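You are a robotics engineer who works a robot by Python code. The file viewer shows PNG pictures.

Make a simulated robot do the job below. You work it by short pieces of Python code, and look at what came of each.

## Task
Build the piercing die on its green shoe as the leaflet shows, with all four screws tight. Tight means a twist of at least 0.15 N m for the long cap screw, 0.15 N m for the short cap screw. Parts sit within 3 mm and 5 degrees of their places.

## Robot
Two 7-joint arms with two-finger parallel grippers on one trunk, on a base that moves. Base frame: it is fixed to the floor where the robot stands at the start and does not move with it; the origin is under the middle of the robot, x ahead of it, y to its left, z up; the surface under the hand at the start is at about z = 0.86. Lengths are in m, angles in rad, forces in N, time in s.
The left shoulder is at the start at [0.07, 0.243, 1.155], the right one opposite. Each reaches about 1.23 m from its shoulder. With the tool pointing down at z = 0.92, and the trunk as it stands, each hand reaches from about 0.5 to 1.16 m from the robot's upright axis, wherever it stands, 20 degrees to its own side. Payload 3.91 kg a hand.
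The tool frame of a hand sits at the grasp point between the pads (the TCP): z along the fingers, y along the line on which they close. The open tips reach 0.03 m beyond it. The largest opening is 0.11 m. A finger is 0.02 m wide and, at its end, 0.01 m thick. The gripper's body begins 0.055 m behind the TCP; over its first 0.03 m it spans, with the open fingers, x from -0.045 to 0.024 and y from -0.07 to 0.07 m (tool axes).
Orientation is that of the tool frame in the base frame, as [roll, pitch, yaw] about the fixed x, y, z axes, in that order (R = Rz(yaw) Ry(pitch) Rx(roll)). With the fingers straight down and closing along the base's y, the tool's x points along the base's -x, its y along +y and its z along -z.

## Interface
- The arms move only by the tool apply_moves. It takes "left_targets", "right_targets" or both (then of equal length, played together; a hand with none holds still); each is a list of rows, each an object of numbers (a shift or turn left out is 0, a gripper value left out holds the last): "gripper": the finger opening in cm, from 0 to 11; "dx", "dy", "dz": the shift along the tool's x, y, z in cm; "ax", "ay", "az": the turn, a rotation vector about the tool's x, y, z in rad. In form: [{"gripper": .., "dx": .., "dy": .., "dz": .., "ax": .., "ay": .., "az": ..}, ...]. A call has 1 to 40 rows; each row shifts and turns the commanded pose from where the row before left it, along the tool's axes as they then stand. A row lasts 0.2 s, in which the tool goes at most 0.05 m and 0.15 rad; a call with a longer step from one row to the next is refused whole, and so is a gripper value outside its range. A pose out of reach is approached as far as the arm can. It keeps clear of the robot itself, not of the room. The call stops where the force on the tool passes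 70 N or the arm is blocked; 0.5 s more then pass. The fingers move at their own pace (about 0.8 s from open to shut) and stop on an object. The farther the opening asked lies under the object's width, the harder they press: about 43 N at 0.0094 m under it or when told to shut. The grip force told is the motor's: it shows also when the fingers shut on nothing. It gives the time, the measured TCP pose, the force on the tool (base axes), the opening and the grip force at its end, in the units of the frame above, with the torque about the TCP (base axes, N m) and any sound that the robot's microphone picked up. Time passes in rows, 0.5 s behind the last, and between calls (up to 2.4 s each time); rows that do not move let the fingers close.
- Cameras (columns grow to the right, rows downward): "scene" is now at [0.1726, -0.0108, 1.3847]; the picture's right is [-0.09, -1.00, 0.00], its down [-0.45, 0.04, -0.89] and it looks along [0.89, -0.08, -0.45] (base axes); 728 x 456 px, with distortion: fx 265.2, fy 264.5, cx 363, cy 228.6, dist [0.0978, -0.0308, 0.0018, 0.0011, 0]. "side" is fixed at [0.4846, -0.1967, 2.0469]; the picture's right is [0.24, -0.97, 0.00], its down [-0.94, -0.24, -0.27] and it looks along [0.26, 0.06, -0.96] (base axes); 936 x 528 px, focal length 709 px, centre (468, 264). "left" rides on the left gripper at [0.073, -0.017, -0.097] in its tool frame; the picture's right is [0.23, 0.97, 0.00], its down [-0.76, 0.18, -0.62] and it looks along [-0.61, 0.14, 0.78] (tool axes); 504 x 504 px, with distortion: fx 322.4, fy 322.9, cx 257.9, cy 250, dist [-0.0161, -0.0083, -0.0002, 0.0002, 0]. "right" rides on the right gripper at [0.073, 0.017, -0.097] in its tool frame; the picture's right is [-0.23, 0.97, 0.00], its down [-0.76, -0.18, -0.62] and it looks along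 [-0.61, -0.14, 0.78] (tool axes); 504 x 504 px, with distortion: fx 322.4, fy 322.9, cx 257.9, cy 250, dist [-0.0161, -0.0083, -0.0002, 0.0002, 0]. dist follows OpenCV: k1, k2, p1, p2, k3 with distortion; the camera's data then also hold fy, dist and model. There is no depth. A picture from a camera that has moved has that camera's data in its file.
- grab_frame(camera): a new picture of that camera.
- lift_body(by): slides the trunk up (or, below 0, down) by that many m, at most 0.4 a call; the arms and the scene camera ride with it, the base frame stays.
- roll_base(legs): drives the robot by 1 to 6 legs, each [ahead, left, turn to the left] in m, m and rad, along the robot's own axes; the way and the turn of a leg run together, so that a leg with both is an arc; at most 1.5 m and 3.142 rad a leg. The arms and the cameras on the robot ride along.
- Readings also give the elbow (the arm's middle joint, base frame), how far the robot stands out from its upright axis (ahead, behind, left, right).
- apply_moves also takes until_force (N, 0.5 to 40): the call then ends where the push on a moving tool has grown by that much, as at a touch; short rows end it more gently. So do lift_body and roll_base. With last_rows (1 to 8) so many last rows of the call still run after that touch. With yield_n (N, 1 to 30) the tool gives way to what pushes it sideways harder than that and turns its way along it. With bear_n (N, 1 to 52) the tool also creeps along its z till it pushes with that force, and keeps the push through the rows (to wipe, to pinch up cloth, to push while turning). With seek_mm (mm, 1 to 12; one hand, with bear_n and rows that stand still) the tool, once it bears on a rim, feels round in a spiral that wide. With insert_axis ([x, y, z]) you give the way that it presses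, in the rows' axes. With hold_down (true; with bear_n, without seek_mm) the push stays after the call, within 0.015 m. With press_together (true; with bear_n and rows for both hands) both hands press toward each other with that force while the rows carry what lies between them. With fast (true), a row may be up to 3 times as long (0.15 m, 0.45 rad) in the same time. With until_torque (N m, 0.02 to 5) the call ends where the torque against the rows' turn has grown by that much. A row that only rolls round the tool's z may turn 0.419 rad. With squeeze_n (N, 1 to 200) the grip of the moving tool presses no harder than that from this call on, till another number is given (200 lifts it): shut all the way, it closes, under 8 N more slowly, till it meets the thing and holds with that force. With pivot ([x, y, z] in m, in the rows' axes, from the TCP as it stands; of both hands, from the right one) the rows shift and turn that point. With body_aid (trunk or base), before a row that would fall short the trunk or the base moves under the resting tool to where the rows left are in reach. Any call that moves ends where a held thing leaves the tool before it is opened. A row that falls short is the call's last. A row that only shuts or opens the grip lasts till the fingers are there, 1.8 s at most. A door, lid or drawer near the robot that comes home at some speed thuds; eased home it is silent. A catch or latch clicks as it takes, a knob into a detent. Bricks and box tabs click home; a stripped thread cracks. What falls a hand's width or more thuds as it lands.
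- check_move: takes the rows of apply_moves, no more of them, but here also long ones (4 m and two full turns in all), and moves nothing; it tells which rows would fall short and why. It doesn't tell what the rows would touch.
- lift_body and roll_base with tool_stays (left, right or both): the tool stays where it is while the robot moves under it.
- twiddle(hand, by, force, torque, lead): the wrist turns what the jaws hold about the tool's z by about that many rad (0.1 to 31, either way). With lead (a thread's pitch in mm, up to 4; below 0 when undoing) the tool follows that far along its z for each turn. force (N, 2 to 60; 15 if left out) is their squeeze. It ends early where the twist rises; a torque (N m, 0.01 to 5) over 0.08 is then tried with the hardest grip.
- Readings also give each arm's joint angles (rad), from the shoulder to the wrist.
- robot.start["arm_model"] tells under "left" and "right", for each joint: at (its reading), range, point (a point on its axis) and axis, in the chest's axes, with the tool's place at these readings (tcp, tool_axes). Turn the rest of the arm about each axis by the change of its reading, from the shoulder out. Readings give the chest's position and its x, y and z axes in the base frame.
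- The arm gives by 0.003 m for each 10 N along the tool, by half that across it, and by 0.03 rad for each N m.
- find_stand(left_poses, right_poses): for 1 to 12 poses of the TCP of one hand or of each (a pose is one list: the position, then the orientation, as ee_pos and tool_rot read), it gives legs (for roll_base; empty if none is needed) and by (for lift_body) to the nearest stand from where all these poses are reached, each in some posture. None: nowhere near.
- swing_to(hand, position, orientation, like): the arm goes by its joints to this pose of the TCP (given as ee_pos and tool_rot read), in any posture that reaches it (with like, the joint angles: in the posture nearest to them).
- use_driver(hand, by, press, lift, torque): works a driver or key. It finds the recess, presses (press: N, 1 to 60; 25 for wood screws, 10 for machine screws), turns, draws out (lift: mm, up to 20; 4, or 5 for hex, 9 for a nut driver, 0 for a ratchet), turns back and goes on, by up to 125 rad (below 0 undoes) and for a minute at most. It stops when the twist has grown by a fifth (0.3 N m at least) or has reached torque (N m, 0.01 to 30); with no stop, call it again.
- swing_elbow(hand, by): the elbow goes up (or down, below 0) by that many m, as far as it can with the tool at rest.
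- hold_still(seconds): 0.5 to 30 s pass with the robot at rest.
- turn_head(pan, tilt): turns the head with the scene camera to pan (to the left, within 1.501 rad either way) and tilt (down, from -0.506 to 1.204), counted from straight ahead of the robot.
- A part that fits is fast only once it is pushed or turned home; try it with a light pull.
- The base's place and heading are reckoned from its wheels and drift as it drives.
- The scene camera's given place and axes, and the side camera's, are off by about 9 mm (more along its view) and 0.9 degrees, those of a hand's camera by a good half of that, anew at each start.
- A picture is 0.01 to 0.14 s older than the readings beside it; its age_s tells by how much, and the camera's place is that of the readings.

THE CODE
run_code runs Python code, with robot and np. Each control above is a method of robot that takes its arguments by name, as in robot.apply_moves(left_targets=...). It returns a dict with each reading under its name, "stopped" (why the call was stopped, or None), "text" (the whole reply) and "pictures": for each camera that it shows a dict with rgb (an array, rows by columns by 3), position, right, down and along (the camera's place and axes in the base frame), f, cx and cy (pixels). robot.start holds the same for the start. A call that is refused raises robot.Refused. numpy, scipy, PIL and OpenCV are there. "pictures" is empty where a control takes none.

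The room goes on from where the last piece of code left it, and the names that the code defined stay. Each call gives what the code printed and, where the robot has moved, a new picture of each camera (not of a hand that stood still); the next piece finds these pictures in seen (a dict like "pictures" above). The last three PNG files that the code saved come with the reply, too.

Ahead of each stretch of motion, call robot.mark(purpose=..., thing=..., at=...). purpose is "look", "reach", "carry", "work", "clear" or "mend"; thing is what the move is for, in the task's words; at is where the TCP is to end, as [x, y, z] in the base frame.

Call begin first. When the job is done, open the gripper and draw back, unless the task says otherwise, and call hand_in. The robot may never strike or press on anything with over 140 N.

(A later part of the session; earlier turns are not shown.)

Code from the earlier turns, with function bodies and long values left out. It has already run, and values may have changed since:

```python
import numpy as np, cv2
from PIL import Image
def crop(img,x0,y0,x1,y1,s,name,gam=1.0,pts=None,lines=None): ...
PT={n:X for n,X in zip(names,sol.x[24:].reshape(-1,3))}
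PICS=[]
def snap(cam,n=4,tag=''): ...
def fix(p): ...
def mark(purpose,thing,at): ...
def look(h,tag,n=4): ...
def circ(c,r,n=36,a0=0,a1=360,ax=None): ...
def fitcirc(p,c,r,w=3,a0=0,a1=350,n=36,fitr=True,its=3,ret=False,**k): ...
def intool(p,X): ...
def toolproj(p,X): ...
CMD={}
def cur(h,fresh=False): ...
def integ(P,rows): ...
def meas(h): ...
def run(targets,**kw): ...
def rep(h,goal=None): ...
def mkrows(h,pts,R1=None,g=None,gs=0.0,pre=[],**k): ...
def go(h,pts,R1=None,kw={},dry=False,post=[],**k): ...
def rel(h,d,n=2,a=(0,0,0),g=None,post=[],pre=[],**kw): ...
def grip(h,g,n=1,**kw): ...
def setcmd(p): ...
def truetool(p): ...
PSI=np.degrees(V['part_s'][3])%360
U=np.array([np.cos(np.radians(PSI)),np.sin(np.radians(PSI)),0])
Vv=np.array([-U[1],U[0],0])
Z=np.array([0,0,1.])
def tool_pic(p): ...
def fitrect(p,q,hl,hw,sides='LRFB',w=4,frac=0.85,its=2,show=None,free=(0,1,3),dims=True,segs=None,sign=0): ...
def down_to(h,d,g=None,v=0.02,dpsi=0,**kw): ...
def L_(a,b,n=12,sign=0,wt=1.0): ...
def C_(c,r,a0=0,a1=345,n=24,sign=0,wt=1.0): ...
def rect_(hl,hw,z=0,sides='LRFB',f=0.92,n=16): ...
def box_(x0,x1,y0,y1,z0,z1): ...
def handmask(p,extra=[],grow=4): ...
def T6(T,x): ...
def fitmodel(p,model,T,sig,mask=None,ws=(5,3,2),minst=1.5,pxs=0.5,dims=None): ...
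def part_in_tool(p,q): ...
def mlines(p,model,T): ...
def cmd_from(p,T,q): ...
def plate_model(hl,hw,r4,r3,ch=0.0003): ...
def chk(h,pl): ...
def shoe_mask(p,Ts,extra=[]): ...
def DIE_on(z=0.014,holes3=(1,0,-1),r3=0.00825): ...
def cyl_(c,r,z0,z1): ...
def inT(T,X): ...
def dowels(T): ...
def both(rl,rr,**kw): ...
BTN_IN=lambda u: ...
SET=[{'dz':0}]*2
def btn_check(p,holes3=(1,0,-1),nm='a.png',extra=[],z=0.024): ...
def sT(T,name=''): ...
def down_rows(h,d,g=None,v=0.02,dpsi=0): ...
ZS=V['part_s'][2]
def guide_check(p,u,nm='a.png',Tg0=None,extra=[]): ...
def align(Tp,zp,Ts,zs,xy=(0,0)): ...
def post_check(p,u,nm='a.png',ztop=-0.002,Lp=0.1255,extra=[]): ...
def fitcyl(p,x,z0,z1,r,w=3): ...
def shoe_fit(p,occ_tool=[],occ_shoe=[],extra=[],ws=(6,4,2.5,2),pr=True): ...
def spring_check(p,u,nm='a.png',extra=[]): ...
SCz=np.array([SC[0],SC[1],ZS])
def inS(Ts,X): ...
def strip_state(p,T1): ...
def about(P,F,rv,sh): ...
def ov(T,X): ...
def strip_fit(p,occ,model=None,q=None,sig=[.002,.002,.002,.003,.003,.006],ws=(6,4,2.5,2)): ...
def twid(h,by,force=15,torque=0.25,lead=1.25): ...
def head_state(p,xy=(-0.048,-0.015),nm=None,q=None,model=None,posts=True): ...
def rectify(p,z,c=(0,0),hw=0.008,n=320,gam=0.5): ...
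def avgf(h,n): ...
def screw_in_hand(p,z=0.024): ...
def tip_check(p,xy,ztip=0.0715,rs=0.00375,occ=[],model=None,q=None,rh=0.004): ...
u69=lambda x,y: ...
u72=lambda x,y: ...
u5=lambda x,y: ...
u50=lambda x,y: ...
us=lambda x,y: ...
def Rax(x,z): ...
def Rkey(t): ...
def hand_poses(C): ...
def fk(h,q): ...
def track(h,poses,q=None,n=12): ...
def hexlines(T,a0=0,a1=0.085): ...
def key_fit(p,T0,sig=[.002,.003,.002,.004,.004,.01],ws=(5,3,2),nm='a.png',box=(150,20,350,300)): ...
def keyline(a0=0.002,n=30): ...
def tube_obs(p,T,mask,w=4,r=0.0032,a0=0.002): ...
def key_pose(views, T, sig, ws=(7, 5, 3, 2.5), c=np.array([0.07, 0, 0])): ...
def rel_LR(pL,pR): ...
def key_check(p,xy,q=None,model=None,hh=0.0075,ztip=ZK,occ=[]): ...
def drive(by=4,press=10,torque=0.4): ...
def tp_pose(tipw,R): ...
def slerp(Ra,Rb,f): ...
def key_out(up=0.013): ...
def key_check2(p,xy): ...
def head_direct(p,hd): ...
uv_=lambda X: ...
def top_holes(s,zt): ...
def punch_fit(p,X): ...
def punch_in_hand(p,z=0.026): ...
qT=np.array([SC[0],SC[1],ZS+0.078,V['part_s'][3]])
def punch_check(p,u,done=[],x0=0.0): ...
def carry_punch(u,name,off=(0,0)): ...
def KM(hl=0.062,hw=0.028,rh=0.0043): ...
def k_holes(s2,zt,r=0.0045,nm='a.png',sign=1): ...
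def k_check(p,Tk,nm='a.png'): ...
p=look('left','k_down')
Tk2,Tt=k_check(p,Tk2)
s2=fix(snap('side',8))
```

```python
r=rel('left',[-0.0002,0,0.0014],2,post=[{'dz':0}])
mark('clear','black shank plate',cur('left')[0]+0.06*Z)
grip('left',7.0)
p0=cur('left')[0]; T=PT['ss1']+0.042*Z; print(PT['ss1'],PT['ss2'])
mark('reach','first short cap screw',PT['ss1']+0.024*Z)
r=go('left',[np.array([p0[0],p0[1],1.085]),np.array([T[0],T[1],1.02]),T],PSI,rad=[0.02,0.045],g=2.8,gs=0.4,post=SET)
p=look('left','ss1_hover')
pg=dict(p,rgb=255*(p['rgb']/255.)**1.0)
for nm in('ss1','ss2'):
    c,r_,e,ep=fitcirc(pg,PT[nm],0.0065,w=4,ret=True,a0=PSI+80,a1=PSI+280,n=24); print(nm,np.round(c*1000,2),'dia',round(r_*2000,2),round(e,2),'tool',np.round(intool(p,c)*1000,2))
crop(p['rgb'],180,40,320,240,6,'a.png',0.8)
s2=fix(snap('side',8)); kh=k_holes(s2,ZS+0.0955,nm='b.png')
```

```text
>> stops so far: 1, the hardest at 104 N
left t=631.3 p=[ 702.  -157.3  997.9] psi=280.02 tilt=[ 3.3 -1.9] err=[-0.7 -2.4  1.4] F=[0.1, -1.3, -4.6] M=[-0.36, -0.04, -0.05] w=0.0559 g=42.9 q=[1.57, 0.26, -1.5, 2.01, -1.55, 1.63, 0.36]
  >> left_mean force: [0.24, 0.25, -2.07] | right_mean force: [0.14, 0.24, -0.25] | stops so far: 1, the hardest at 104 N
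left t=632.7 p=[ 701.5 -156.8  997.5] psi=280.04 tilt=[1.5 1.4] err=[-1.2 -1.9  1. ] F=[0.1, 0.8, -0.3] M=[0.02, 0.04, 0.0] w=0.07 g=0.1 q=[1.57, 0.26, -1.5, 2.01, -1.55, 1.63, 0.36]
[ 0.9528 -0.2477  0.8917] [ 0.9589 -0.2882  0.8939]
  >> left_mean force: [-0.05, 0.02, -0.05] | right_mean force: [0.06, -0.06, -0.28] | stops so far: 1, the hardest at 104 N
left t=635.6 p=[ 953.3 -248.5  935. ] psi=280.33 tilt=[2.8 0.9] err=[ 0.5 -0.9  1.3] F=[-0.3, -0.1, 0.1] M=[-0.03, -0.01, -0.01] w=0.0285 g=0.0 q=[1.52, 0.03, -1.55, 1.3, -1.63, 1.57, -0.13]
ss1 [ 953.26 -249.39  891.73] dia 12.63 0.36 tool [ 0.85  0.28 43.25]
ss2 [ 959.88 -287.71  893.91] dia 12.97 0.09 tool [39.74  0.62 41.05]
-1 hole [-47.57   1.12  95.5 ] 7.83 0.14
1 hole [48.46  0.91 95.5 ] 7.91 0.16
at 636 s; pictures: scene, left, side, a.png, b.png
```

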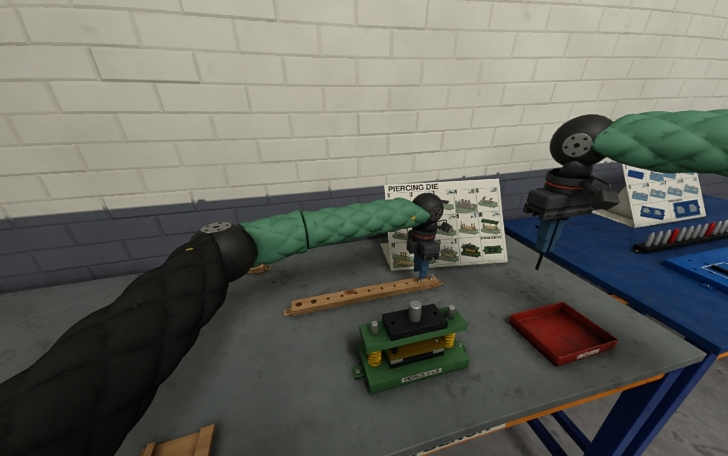

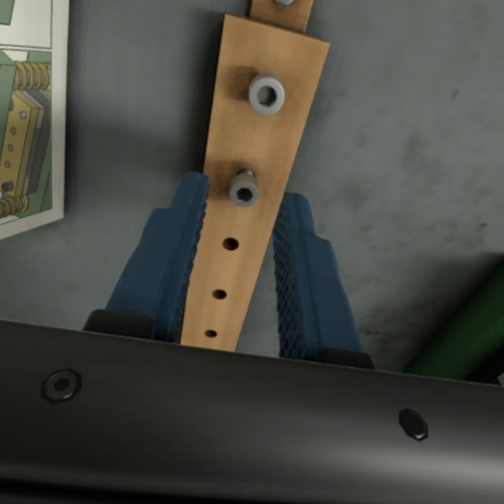

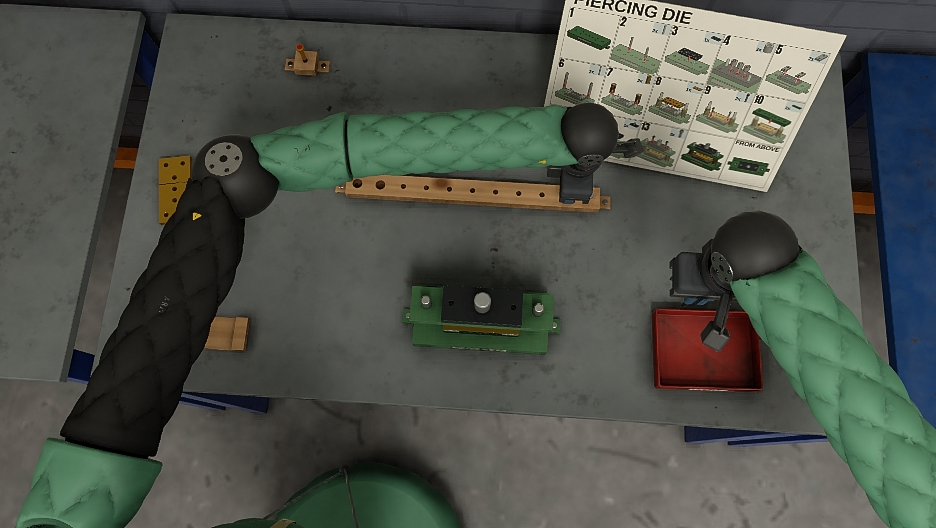

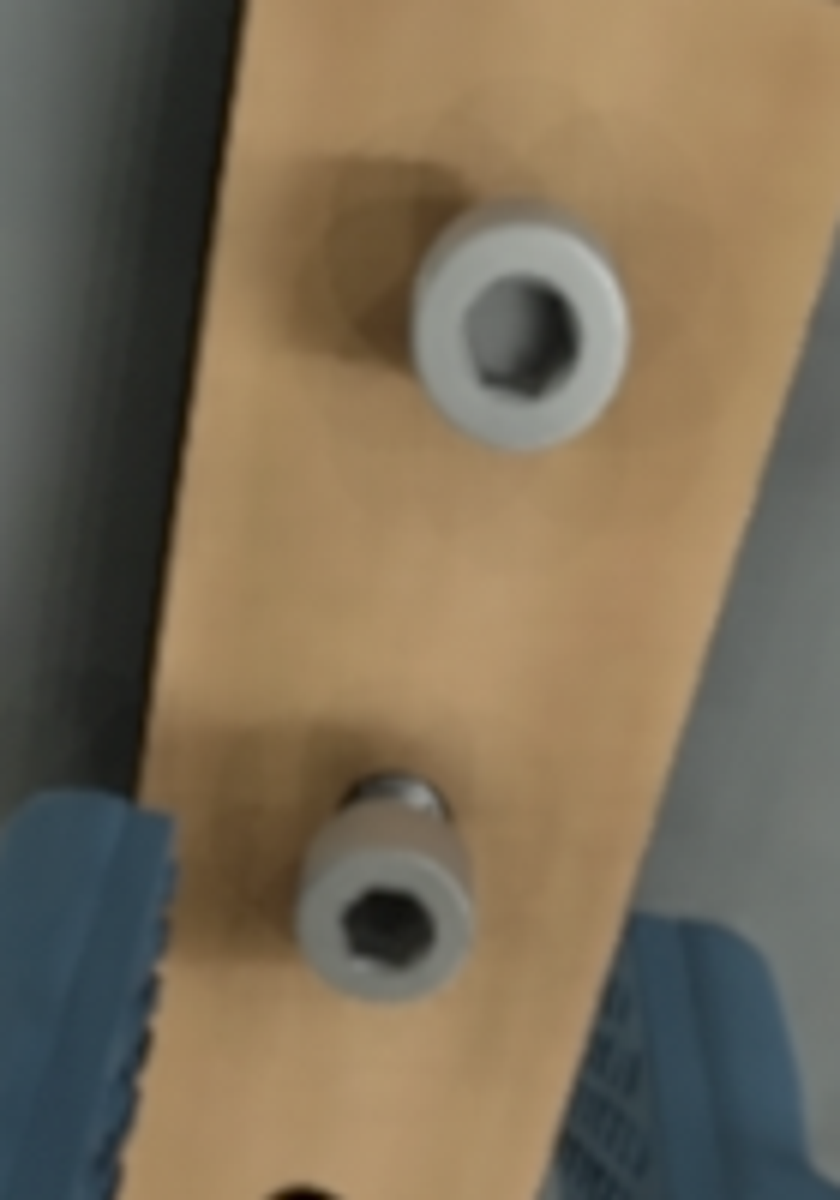

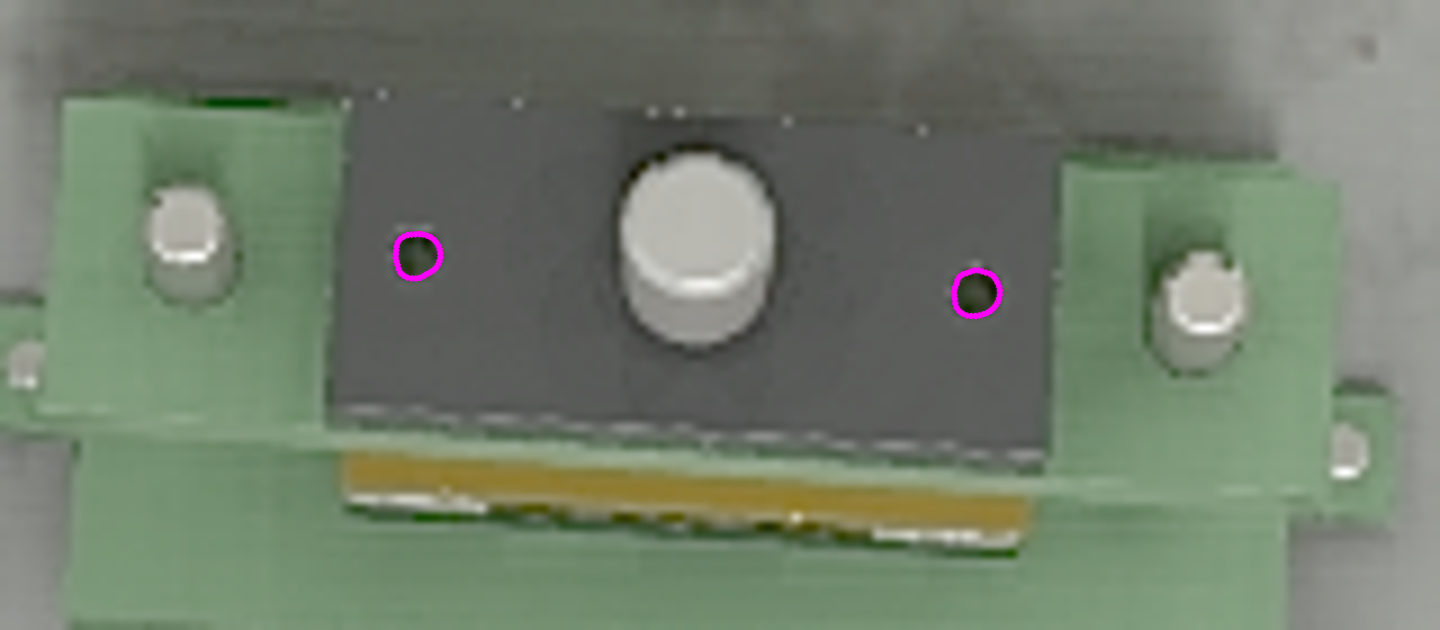

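```python
def getp(tag): return [x for x in PICS if x.get('tag')==tag][-1]
for z in (0.890,0.892,0.894):
    for tg in('pu3_hover','pu3_grip','ss1_hover'):
        q_=getp(tg); X=np.array([0.9533,-0.2490,z])
        c,r_,e=fitcirc(q_,X,0.0064,w=5,a0=PSI+70,a1=PSI+290,n=24,sign=0,chan=(-1,0,1)); print(z,tg,np.round(c*1000,2),round(r_*2000,2),round(e,2),np.round(intool(p,c)*1000,2))
c3,r3,e,ep3=fitcirc(p,np.array([0.9533,-0.2490,0.881]),0.0045,w=3,ret=True,a0=PSI-50,a1=PSI+50,n=10,fitr=False); print(np.round(intool(p,c3)*1000,2))
# empty holes in line give the pitch
hs=[]
for k in(1,2):
    X=np.array([0.9533,-0.2490,0.881])+k*np.array([-0.0075,0.0402,0]); c,r_,e=fitcirc(p,X,0.0046,w=4); hs.append(c); print(np.round(intool(p,c)*1000,2),round(r_*2000,2))
print(np.round(intool(p,2*hs[0]-hs[1])*1000,2))
```

```text
0.89 pu3_hover [ 951.26 -247.13  890.  ] 13.71 0.03 [-1.73  1.84 44.98]
0.89 pu3_grip [ 950.68 -247.17  890.  ] 13.57 0.04 [-1.79  2.41 44.98]
0.89 ss1_hover [ 952.09 -245.38  890.  ] 13.53 0.04 [-3.3   0.71 44.98]
0.892 pu3_hover [ 951.42 -247.43  892.  ] 13.55 0.03 [-1.4   1.74 42.98]
0.892 pu3_grip [ 950.88 -247.51  892.  ] 13.37 0.04 [-1.42  2.28 42.98]
0.892 ss1_hover [ 952.41 -246.4   892.  ] 13.3 0.04 [-2.24  0.57 42.98]
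0.894 pu3_hover [ 951.57 -247.74  894.  ] 13.38 0.03 [-1.07  1.63 40.98]
0.894 pu3_grip [ 951.07 -247.85  894.  ] 13.18 0.04 [-1.05  2.14 40.98]
0.894 ss1_hover [ 952.75 -247.44  894.  ] 13.08 0.04 [-1.16  0.42 40.98]
[ 0.26 -0.28 53.98]
[-39.5    0.24  54.  ] 8.55
[-79.37   0.18  54.01] 8.46
[ 0.36  0.29 53.98]
at 636 s; pictures: none, as the robot has not moved
```

```python
PT['ss1']=np.array([0.9529,-0.2479,0.895]); PT['ss2']=np.array([0.9599,-0.2878,0.895])
r=down_to('left',[-0.0001,0.0002,0.0155],g=0)
p=look('left','ss1_grip'); c1,e5=screw_in_hand(p); crop(p['rgb'],190,140,300,250,7,'a.png',0.6,pts=e5)
```

```text
>> left_mean force: [0.04, 0.01, -0.17] | right_mean force: [-0.06, 0.38, -0.2] | stops so far: 1, the hardest at 104 N
left t=637.0 p=[ 953.5 -249.8  920.3] psi=280.26 tilt=[0.4 1.6] err=[ 0.7 -1.9  1.6] F=[0.2, 0.7, 0.7] M=[-0.05, -0.01, 0.0] w=0.0119 g=43.2 q=[1.51, 0.03, -1.56, 1.29, -1.64, 1.55, -0.13]
head top [ 0.32 -0.16 24.  ] 0.03
at 637 s; pictures: scene, left, side, a.png
```

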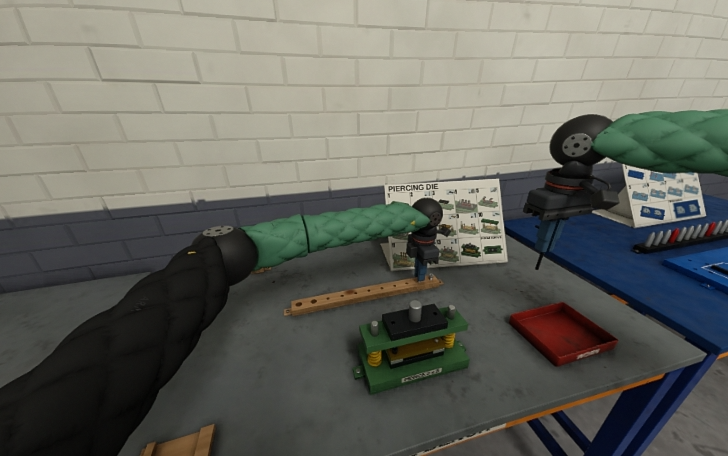

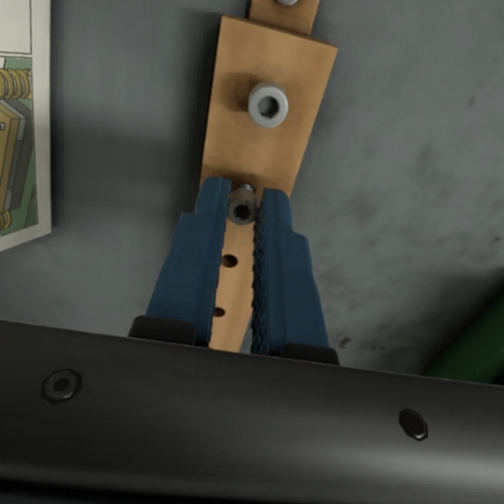

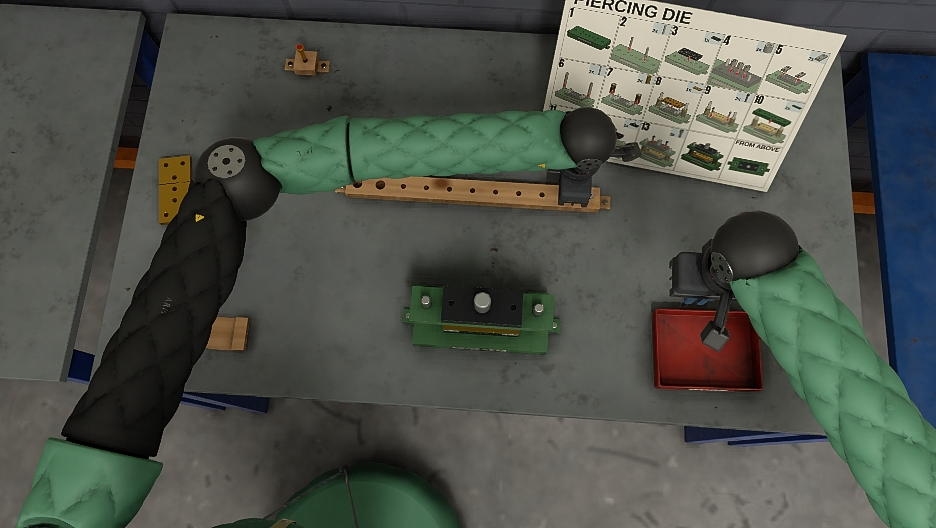

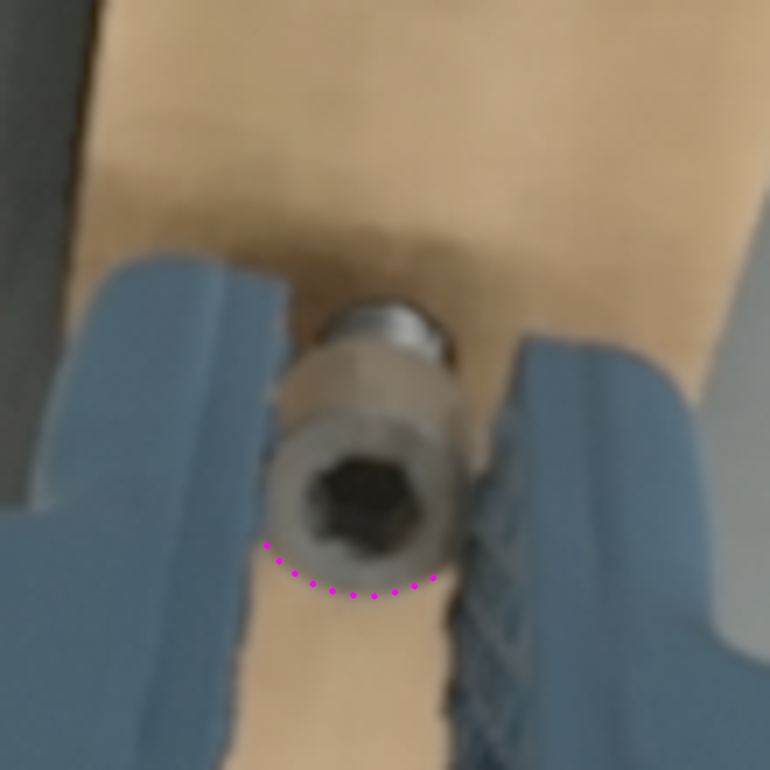

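```python
CK=SCz+0.0004*U+0.0007*Vv; qK=np.array([CK[0],CK[1],ZS+0.0958,qT[3]-0.002]); ZSS=0.058
KM2=rect_(0.062,0.028)+[C_((a*.048,0,0),0.0043,wt=0.6) for a in(1,-1)]
def carry_ss(u,name):
    p0=cur('left')[0]; H=CK+u*U; T=H+(0.096+0.009+ZSS)*Z
    mark('carry',name,H+0.134*Z)
    a=np.array([p0[0],p0[1],1.10]); b=np.array([T[0],T[1],1.10])
    return go('left',[a,b,T],PSI,rad=[0.09,0.035],post=SET)
def ss_check(p,u,ztip=ZSS,x0=-0.0003,others=[]):
    pg=dict(p,rgb=255*(p['rgb']/255.)**0.6)
    T0=part_in_tool(p,qK)
    occ=[cyl_((0,0),0.0048,0.03,ztip+0.001),cyl_((0,0),0.008,0.023,0.034),inT(T0,cyl_((0,0),0.014,0,0.039))]+[inT(T0,cyl_((s_*0.087,0),0.009,-0.018,0.009)) for s_ in(1,-1)]+[inT(T0,cyl_((d,0),0.0075,0,0.009)) for d in others]
    T,e,rp=fitmodel(pg,KM2,T0,[.002,.002,.001,.002,.002,.005],handmask(p,occ,2),ws=(6,4,2.5,2)); sT(T0,'prior'); sT(T,'fit'); print(rp)
    hole=inT(T,np.array([u,0,0])); print('hole',np.round(hole*1000,2))
    tp=tool_pic(pg)
    y,e2=fitcyl(p,x0,0.044,ztip-0.006,0.00375,w=3)
    c2,r_,er,e6=fitcirc(tp,np.array([x0,y[1],ztip-0.001]),0.00365,w=3,a0=-60,a1=60,n=10,fitr=False,ret=True); print('tip',np.round(c2*1000,2),round(er,2))
    a=crop(p['rgb'],120,0,420,300,3,None,0.6,pts=e); b=crop(p['rgb'],215,135,280,225,10,None,0.5,pts=np.vstack([e2,e6]),lines=[toolproj(p,circ(hole,0.0043))])
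    Image.fromarray(np.hstack([a,b])).save('a.png'); return T,hole,c2
r=carry_ss(-0.048,'first short cap screw')
p=look('left','ss1_over'); T,hole,c2=ss_check(p,-0.048)
```

```text
>> left_mean force: [0.14, -0.14, -0.58] | right_mean force: [-0.11, 0.37, -0.21] | stops so far: 1, the hardest at 104 N
left t=640.3 p=[ 691.6 -112.  1047.3] psi=280.28 tilt=[-0.7  1.4] err=[-2.6 -1.9 -0.8] F=[-0.3, 0.1, 0.3] M=[-0.02, -0.01, 0.01] w=0.0118 g=42.9 q=[1.61, 0.34, -1.44, 2.09, -1.48, 1.68, 0.36]
prior t [46.73 -2.92 66.3 ] rot(mrad) [0.4 1.5 2.1]
fit t [47.43 -2.   68.38] rot(mrad) [0.5 1.7 4.1]
[(0, 2, 0.45), (2, 19, 0.05), (3, 17, 0.04), (5, 12, 0.43)]
hole [-0.57 -2.2  68.46]
cyl y0,y1,dia [0.62 0.58 8.2 ] med 0.05
tip [-0.36  0.6  57.  ] 0.1
at 640 s; pictures: scene, left, side, a.png
```

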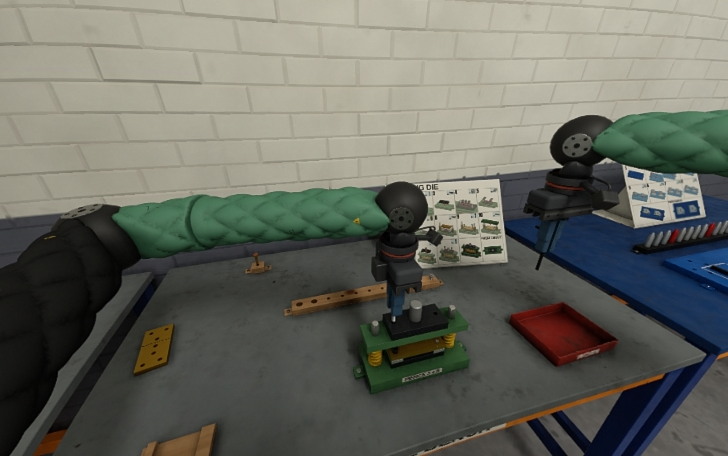

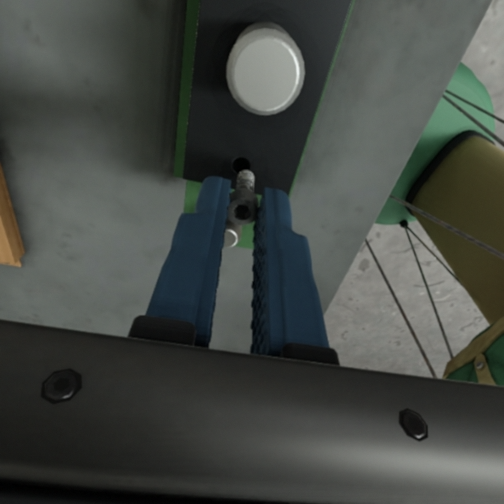

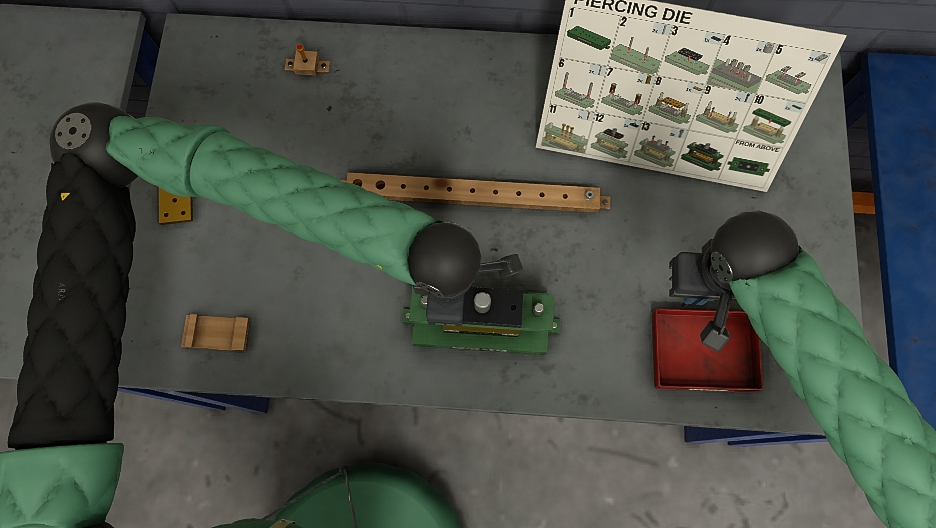

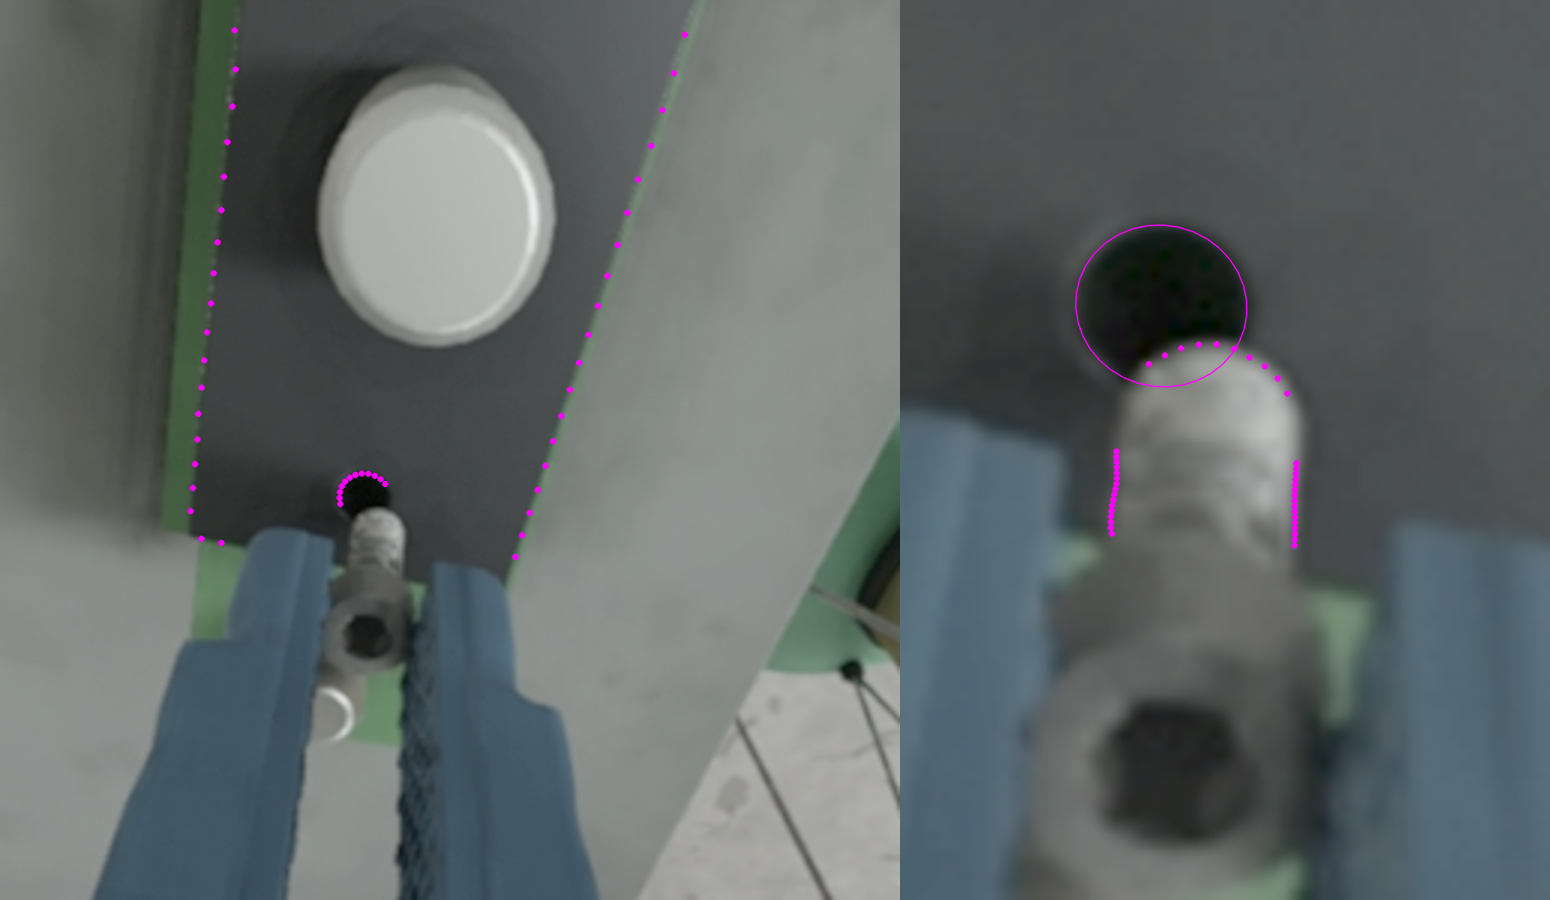

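```python
r=rel('left',[-0.0002,-0.0007,0.006],3,post=SET)
p=look('left','ss1_over2'); T,hole,c2=ss_check(p,-0.048)
```

```text
>> left_mean force: [-0.22, -0.68, -0.15] | right_mean force: [-0.15, -0.28, -0.31] | stops so far: 1, the hardest at 104 N
left t=641.4 p=[ 693.8 -111.2 1041.4] psi=280.22 tilt=[-0.1  1.8] err=[ 0.1 -0.7 -0.4] F=[-0.6, -0.9, 0.0] M=[0.01, 0.01, -0.04] w=0.0118 g=42.9 q=[1.6, 0.34, -1.44, 2.09, -1.48, 1.67, 0.36]
prior t [47.1  -0.58 60.39] rot(mrad) [-0.3  1.8  1. ]
fit t [46.87 -0.43 62.18] rot(mrad) [-0.2  1.7  1.9]
[(0, 2, -0.0), (2, 19, 0.05), (3, 17, 0.0)]
hole [-1.13 -0.52 62.26]
cyl y0,y1,dia [0.56 0.54 8.28] med 0.04
tip [-0.37  0.65 57.  ] 0.08
at 641 s; pictures: scene, left, side, a.png
```

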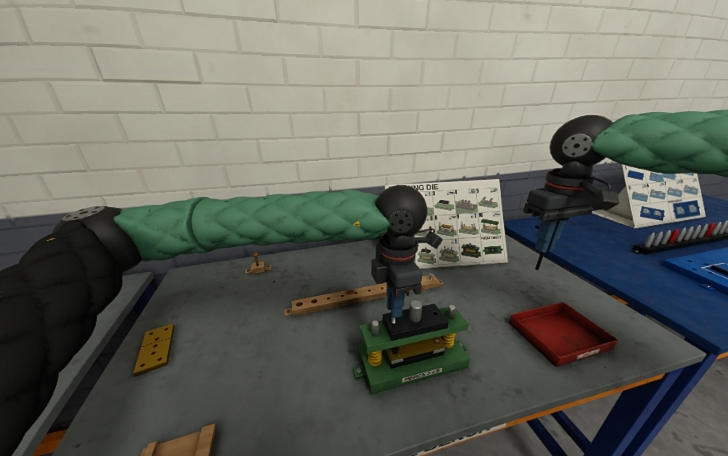

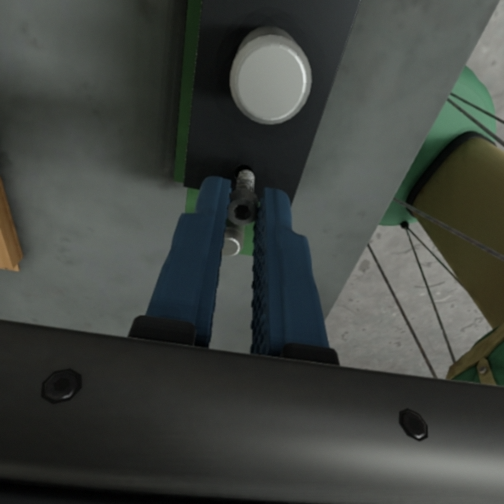

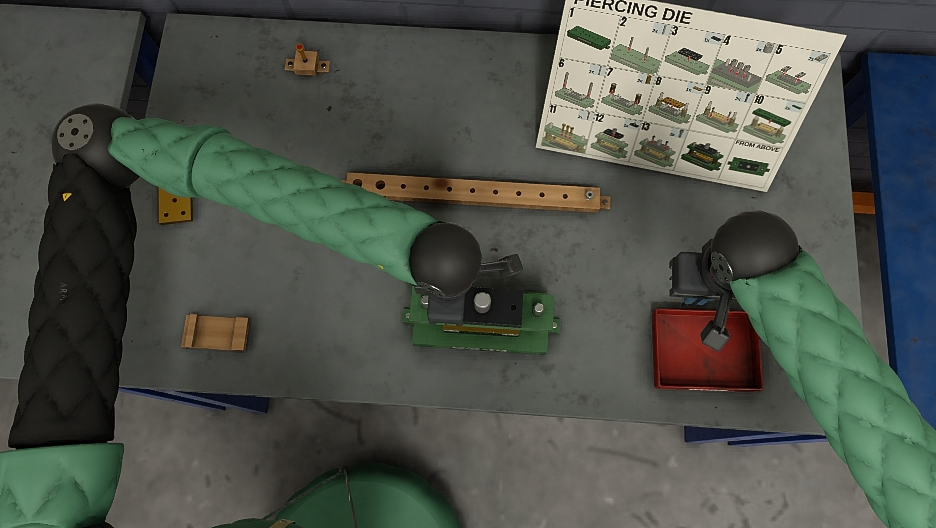

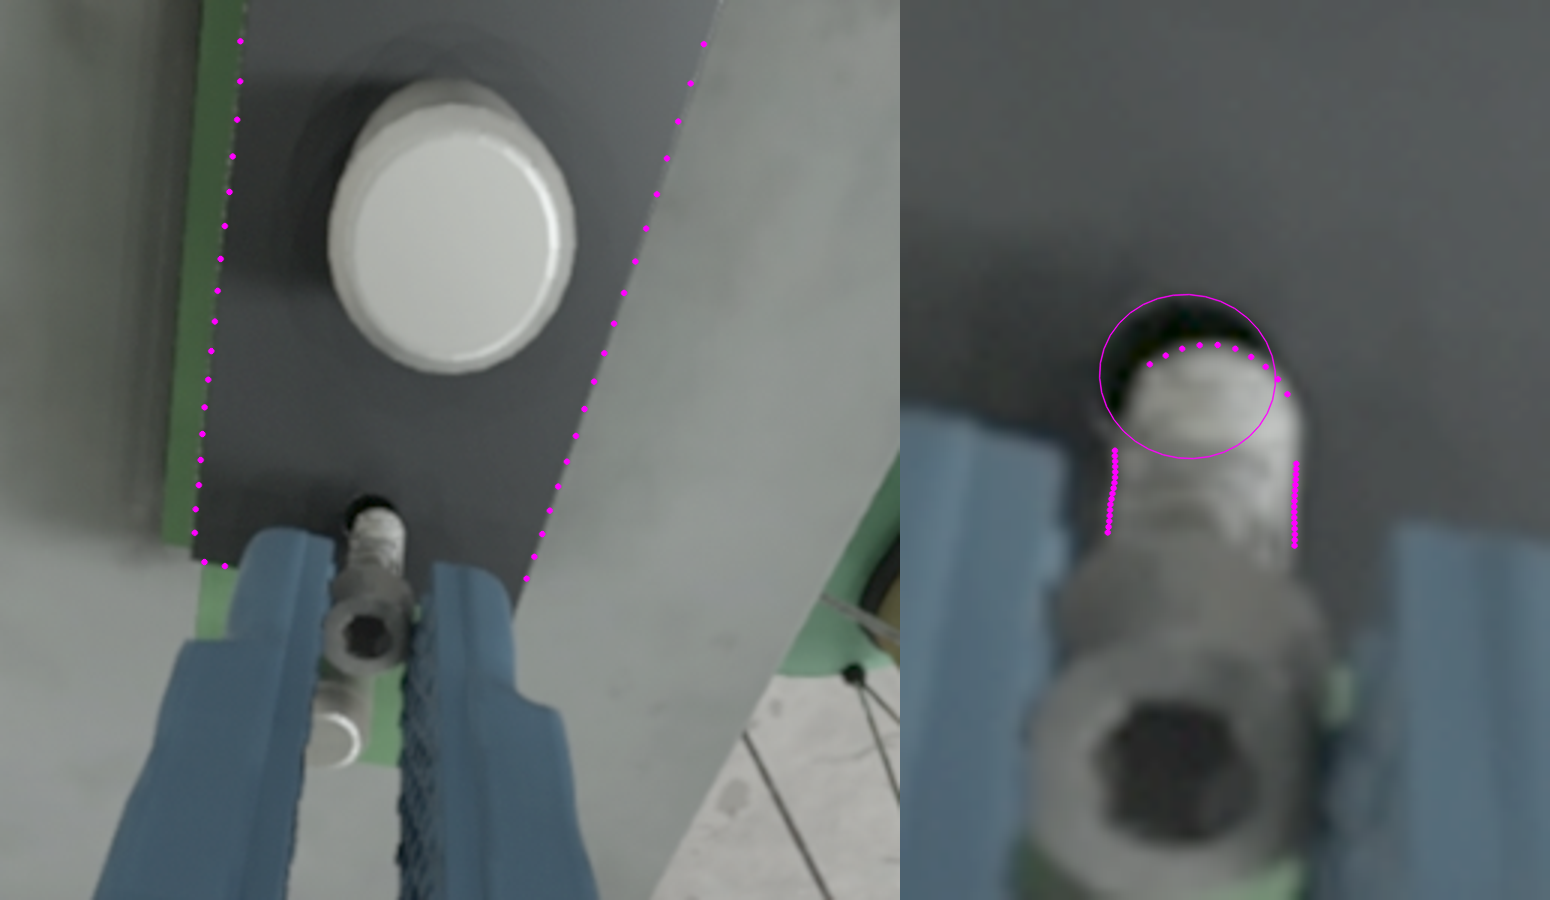

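```python
r=run({'left':[dict(dx=-0.04,dy=-0.11,dz=0.06),dict(dz=0.06),dict(dz=0.1)]+[dict(dz=0.15)]*3+[dict(dz=0.2)]*10},until_force=4)
print((meas('left')[0]-SCz)@Z, (CMD['left'][0]-SCz)@Z)
def ss_state(p,u,nm='a.png',others=[]):
    pg=dict(p,rgb=255*(p['rgb']/255.)**0.6); T0=part_in_tool(p,qK)
    occ=[cyl_((0,0),0.008,0.022,0.04),inT(T0,cyl_((0,0),0.014,0,0.039))]+[inT(T0,cyl_((s_*0.087,0),0.009,-0.018,0.009)) for s_ in(1,-1)]+[inT(T0,cyl_((d,0),0.0075,0,0.009)) for d in others]
    T,e,rp=fitmodel(pg,KM2,T0,[.002,.002,.001,.002,.002,.005],handmask(p,occ,2),ws=(6,4,2.5,2)); sT(T0,'prior'); sT(T,'fit'); print(rp)
    hole=inT(T,np.array([u,0,0])); print('hole',np.round(hole*1000,2))
    c1,e5=screw_in_hand(p,0.025)
    a=crop(p['rgb'],120,0,420,300,3,None,0.6,pts=e); b=crop(p['rgb'],210,150,280,240,10,None,0.5,pts=e5,lines=[toolproj(p,circ(hole,0.0043))])
    Image.fromarray(np.hstack([a,b])).save(nm); return T,hole,c1
p=look('left','ss1_in'); T,hole,c1=ss_state(p,-0.048)
```

```text
>> stops so far: 1, the hardest at 104 N | stopped in row 15 (left hand): the force on the tool changed by as much as was asked; the commanded pose now lies on the row's line, as far along as the tool got
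left t=644.9 p=[ 694.3 -110.3 1020.2] psi=280.31 tilt=[1.  1.5] err=[-0.5 -0.3  5.1] F=[-0.1, 0.1, -0.5] M=[-0.02, 0.03, -0.02] w=0.0118 g=43.3 q=[1.58, 0.34, -1.46, 2.09, -1.52, 1.66, 0.36]
0.13502200839095568 0.13502220606498527
prior t [47.86  0.18 39.16] rot(mrad) [-1.3  1.3  2.7]
fit t [47.87  0.94 40.93] rot(mrad) [-1.2  2.2  6.9]
[(2, 20, 0.08), (3, 17, 0.12)]
hole [-0.13  0.61 41.04]
head top [-0.1  0.5 25. ] 0.11
at 645 s; pictures: scene, left, side, a.png
```

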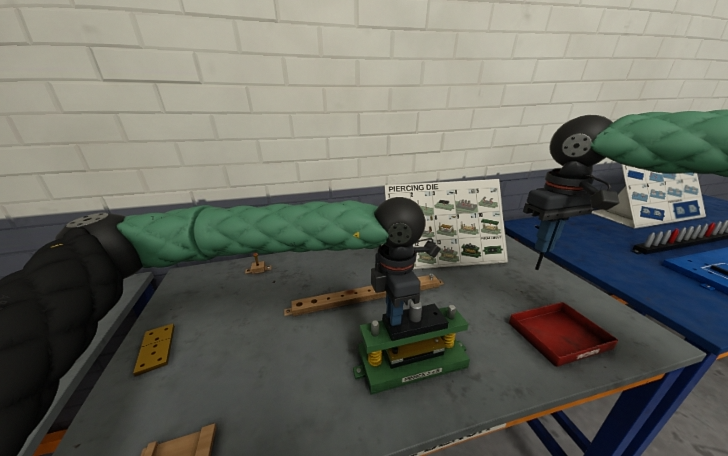

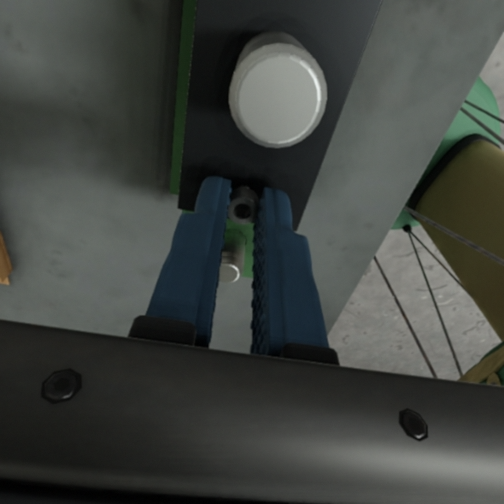

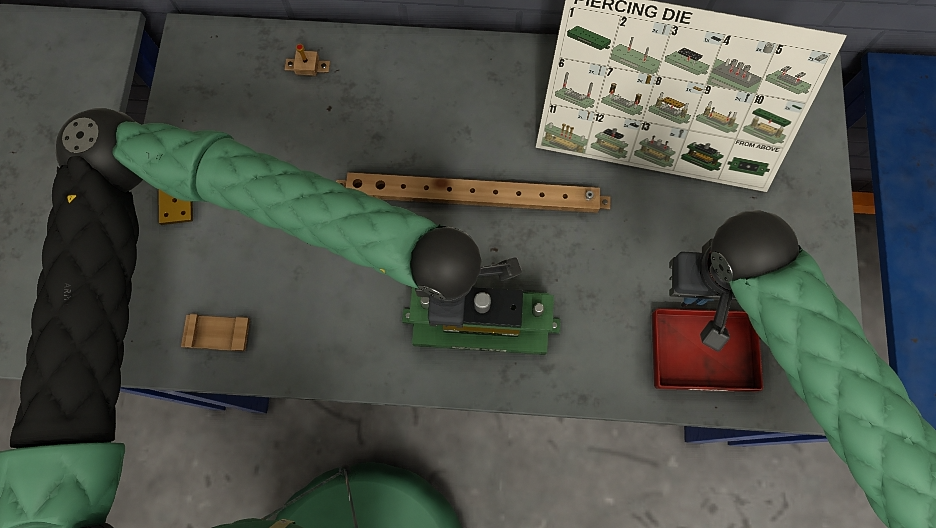

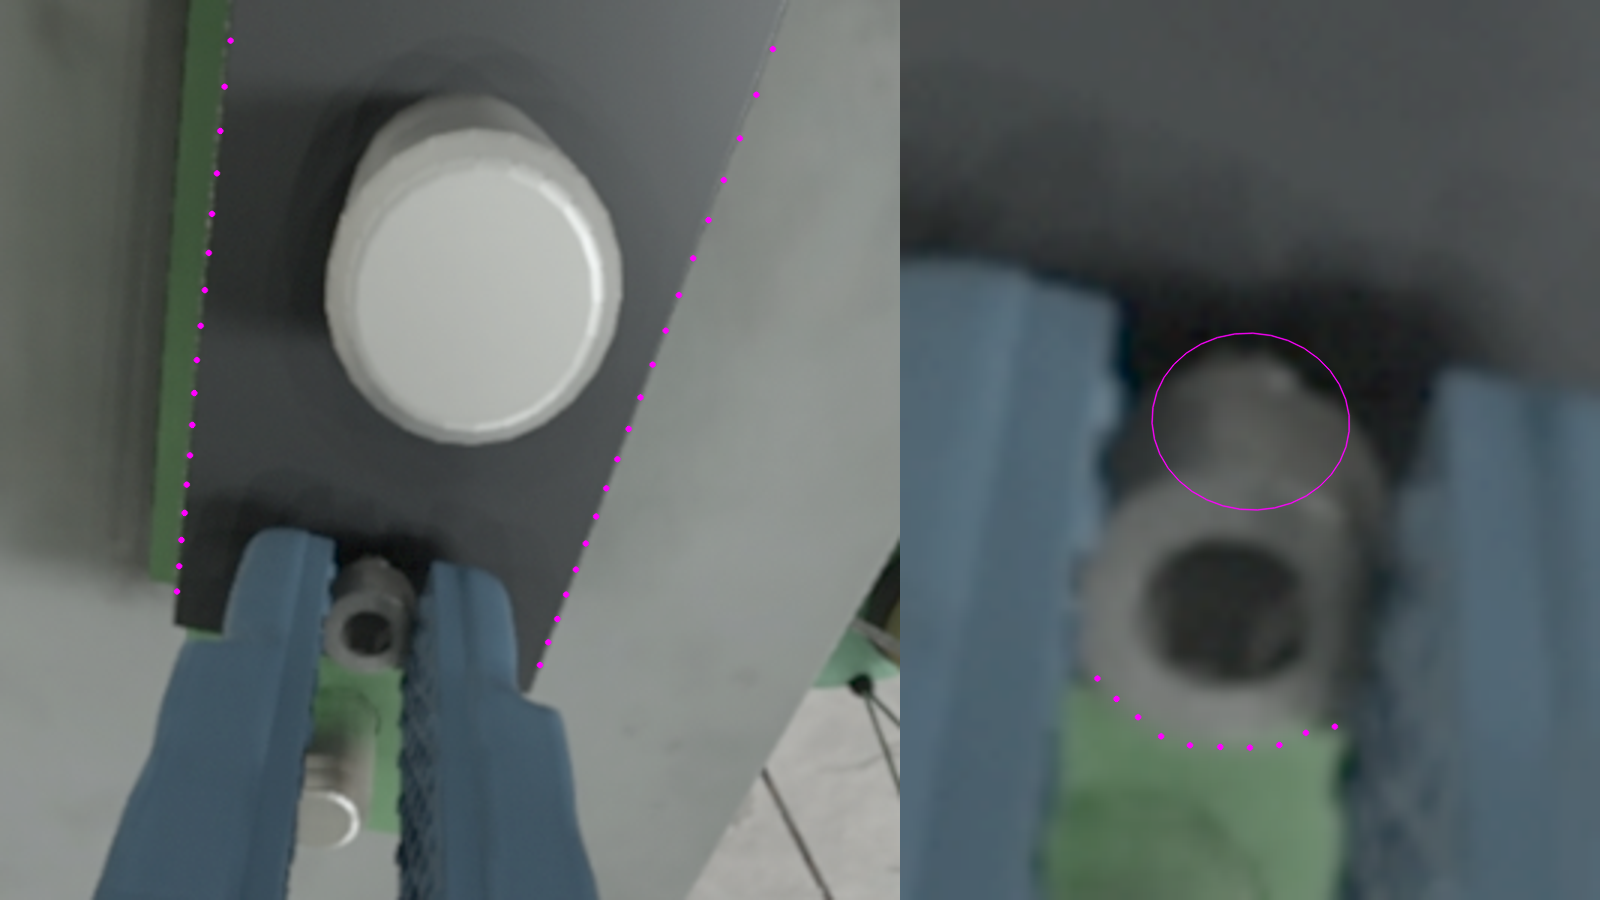

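```python
mark('work','first short cap screw',CK-0.048*U+0.132*Z)
r=run({'left':[dict(dx=-0.045,dy=-0.01,dz=0.03)]+[dict(dz=0.05)]*8},until_force=5)
print((meas('left')[0]-SCz)@Z, r['text'][:600])
p=look('left','ss1_in2'); T,hole,c1=ss_state(p,-0.048)
```

```text
>> stops so far: 1, the hardest at 104 N | stopped in row 9 (left hand): the force on the tool changed by as much as was asked; the commanded pose now lies on the row's line, as far along as the tool got
left t=647.1 p=[ 694.5 -108.8 1020.3] psi=280.36 tilt=[-0.4  0.6] err=[-0.3  0.7  4.5] F=[0.5, -0.7, 0.7] M=[-0.07, 0.04, 0.02] w=0.0118 g=42.8 q=[1.58, 0.34, -1.46, 2.09, -1.52, 1.66, 0.36]
0.13519800815360816 t: 647.1
left_ee_pos: [0.6955, -0.1101, 1.0222]
left_tool_rot: [3.141, 0.0, -1.391]
left_contact_force: [0.5, -0.7, 0.7]
left_moment: [-0.07, 0.04, 0.02]
left_gripper_width: 0.0118
left_grip_force: 42.8
left_joint angles: [1.58, 0.342, -1.464, 2.089, -1.518, 1.66, 0.356]
left_elbow: [0.7342, 0.3909, 1.1709]
right_ee_pos: [0.7589, -0.4414, 1.1296]
right_tool_rot: [-3.138, -0.001, -2.968]
right_contact_force: [-0.2, 0.0, -0.4]
right_moment: [0.02, 0.0, 0.0]
right_gripper_width: 0.0055
right_grip_force: 42.9
right_joint angles: [-0.461, 1.972, 0.607, 2.08, 1.927, -1.489, 0.531]
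right_elbow: [0.34
prior t [49.25  0.63 39.37] rot(mrad) [0.3 0.6 3.5]
fit t [49.26  1.08 40.71] rot(mrad) [0.3 1.5 7.4]
[(2, 20, 0.08), (3, 17, 0.04)]
hole [ 1.26  0.72 40.78]
head top [-0.15  0.51 25.  ] 0.12
at 647 s; pictures: scene, side, a.png
```

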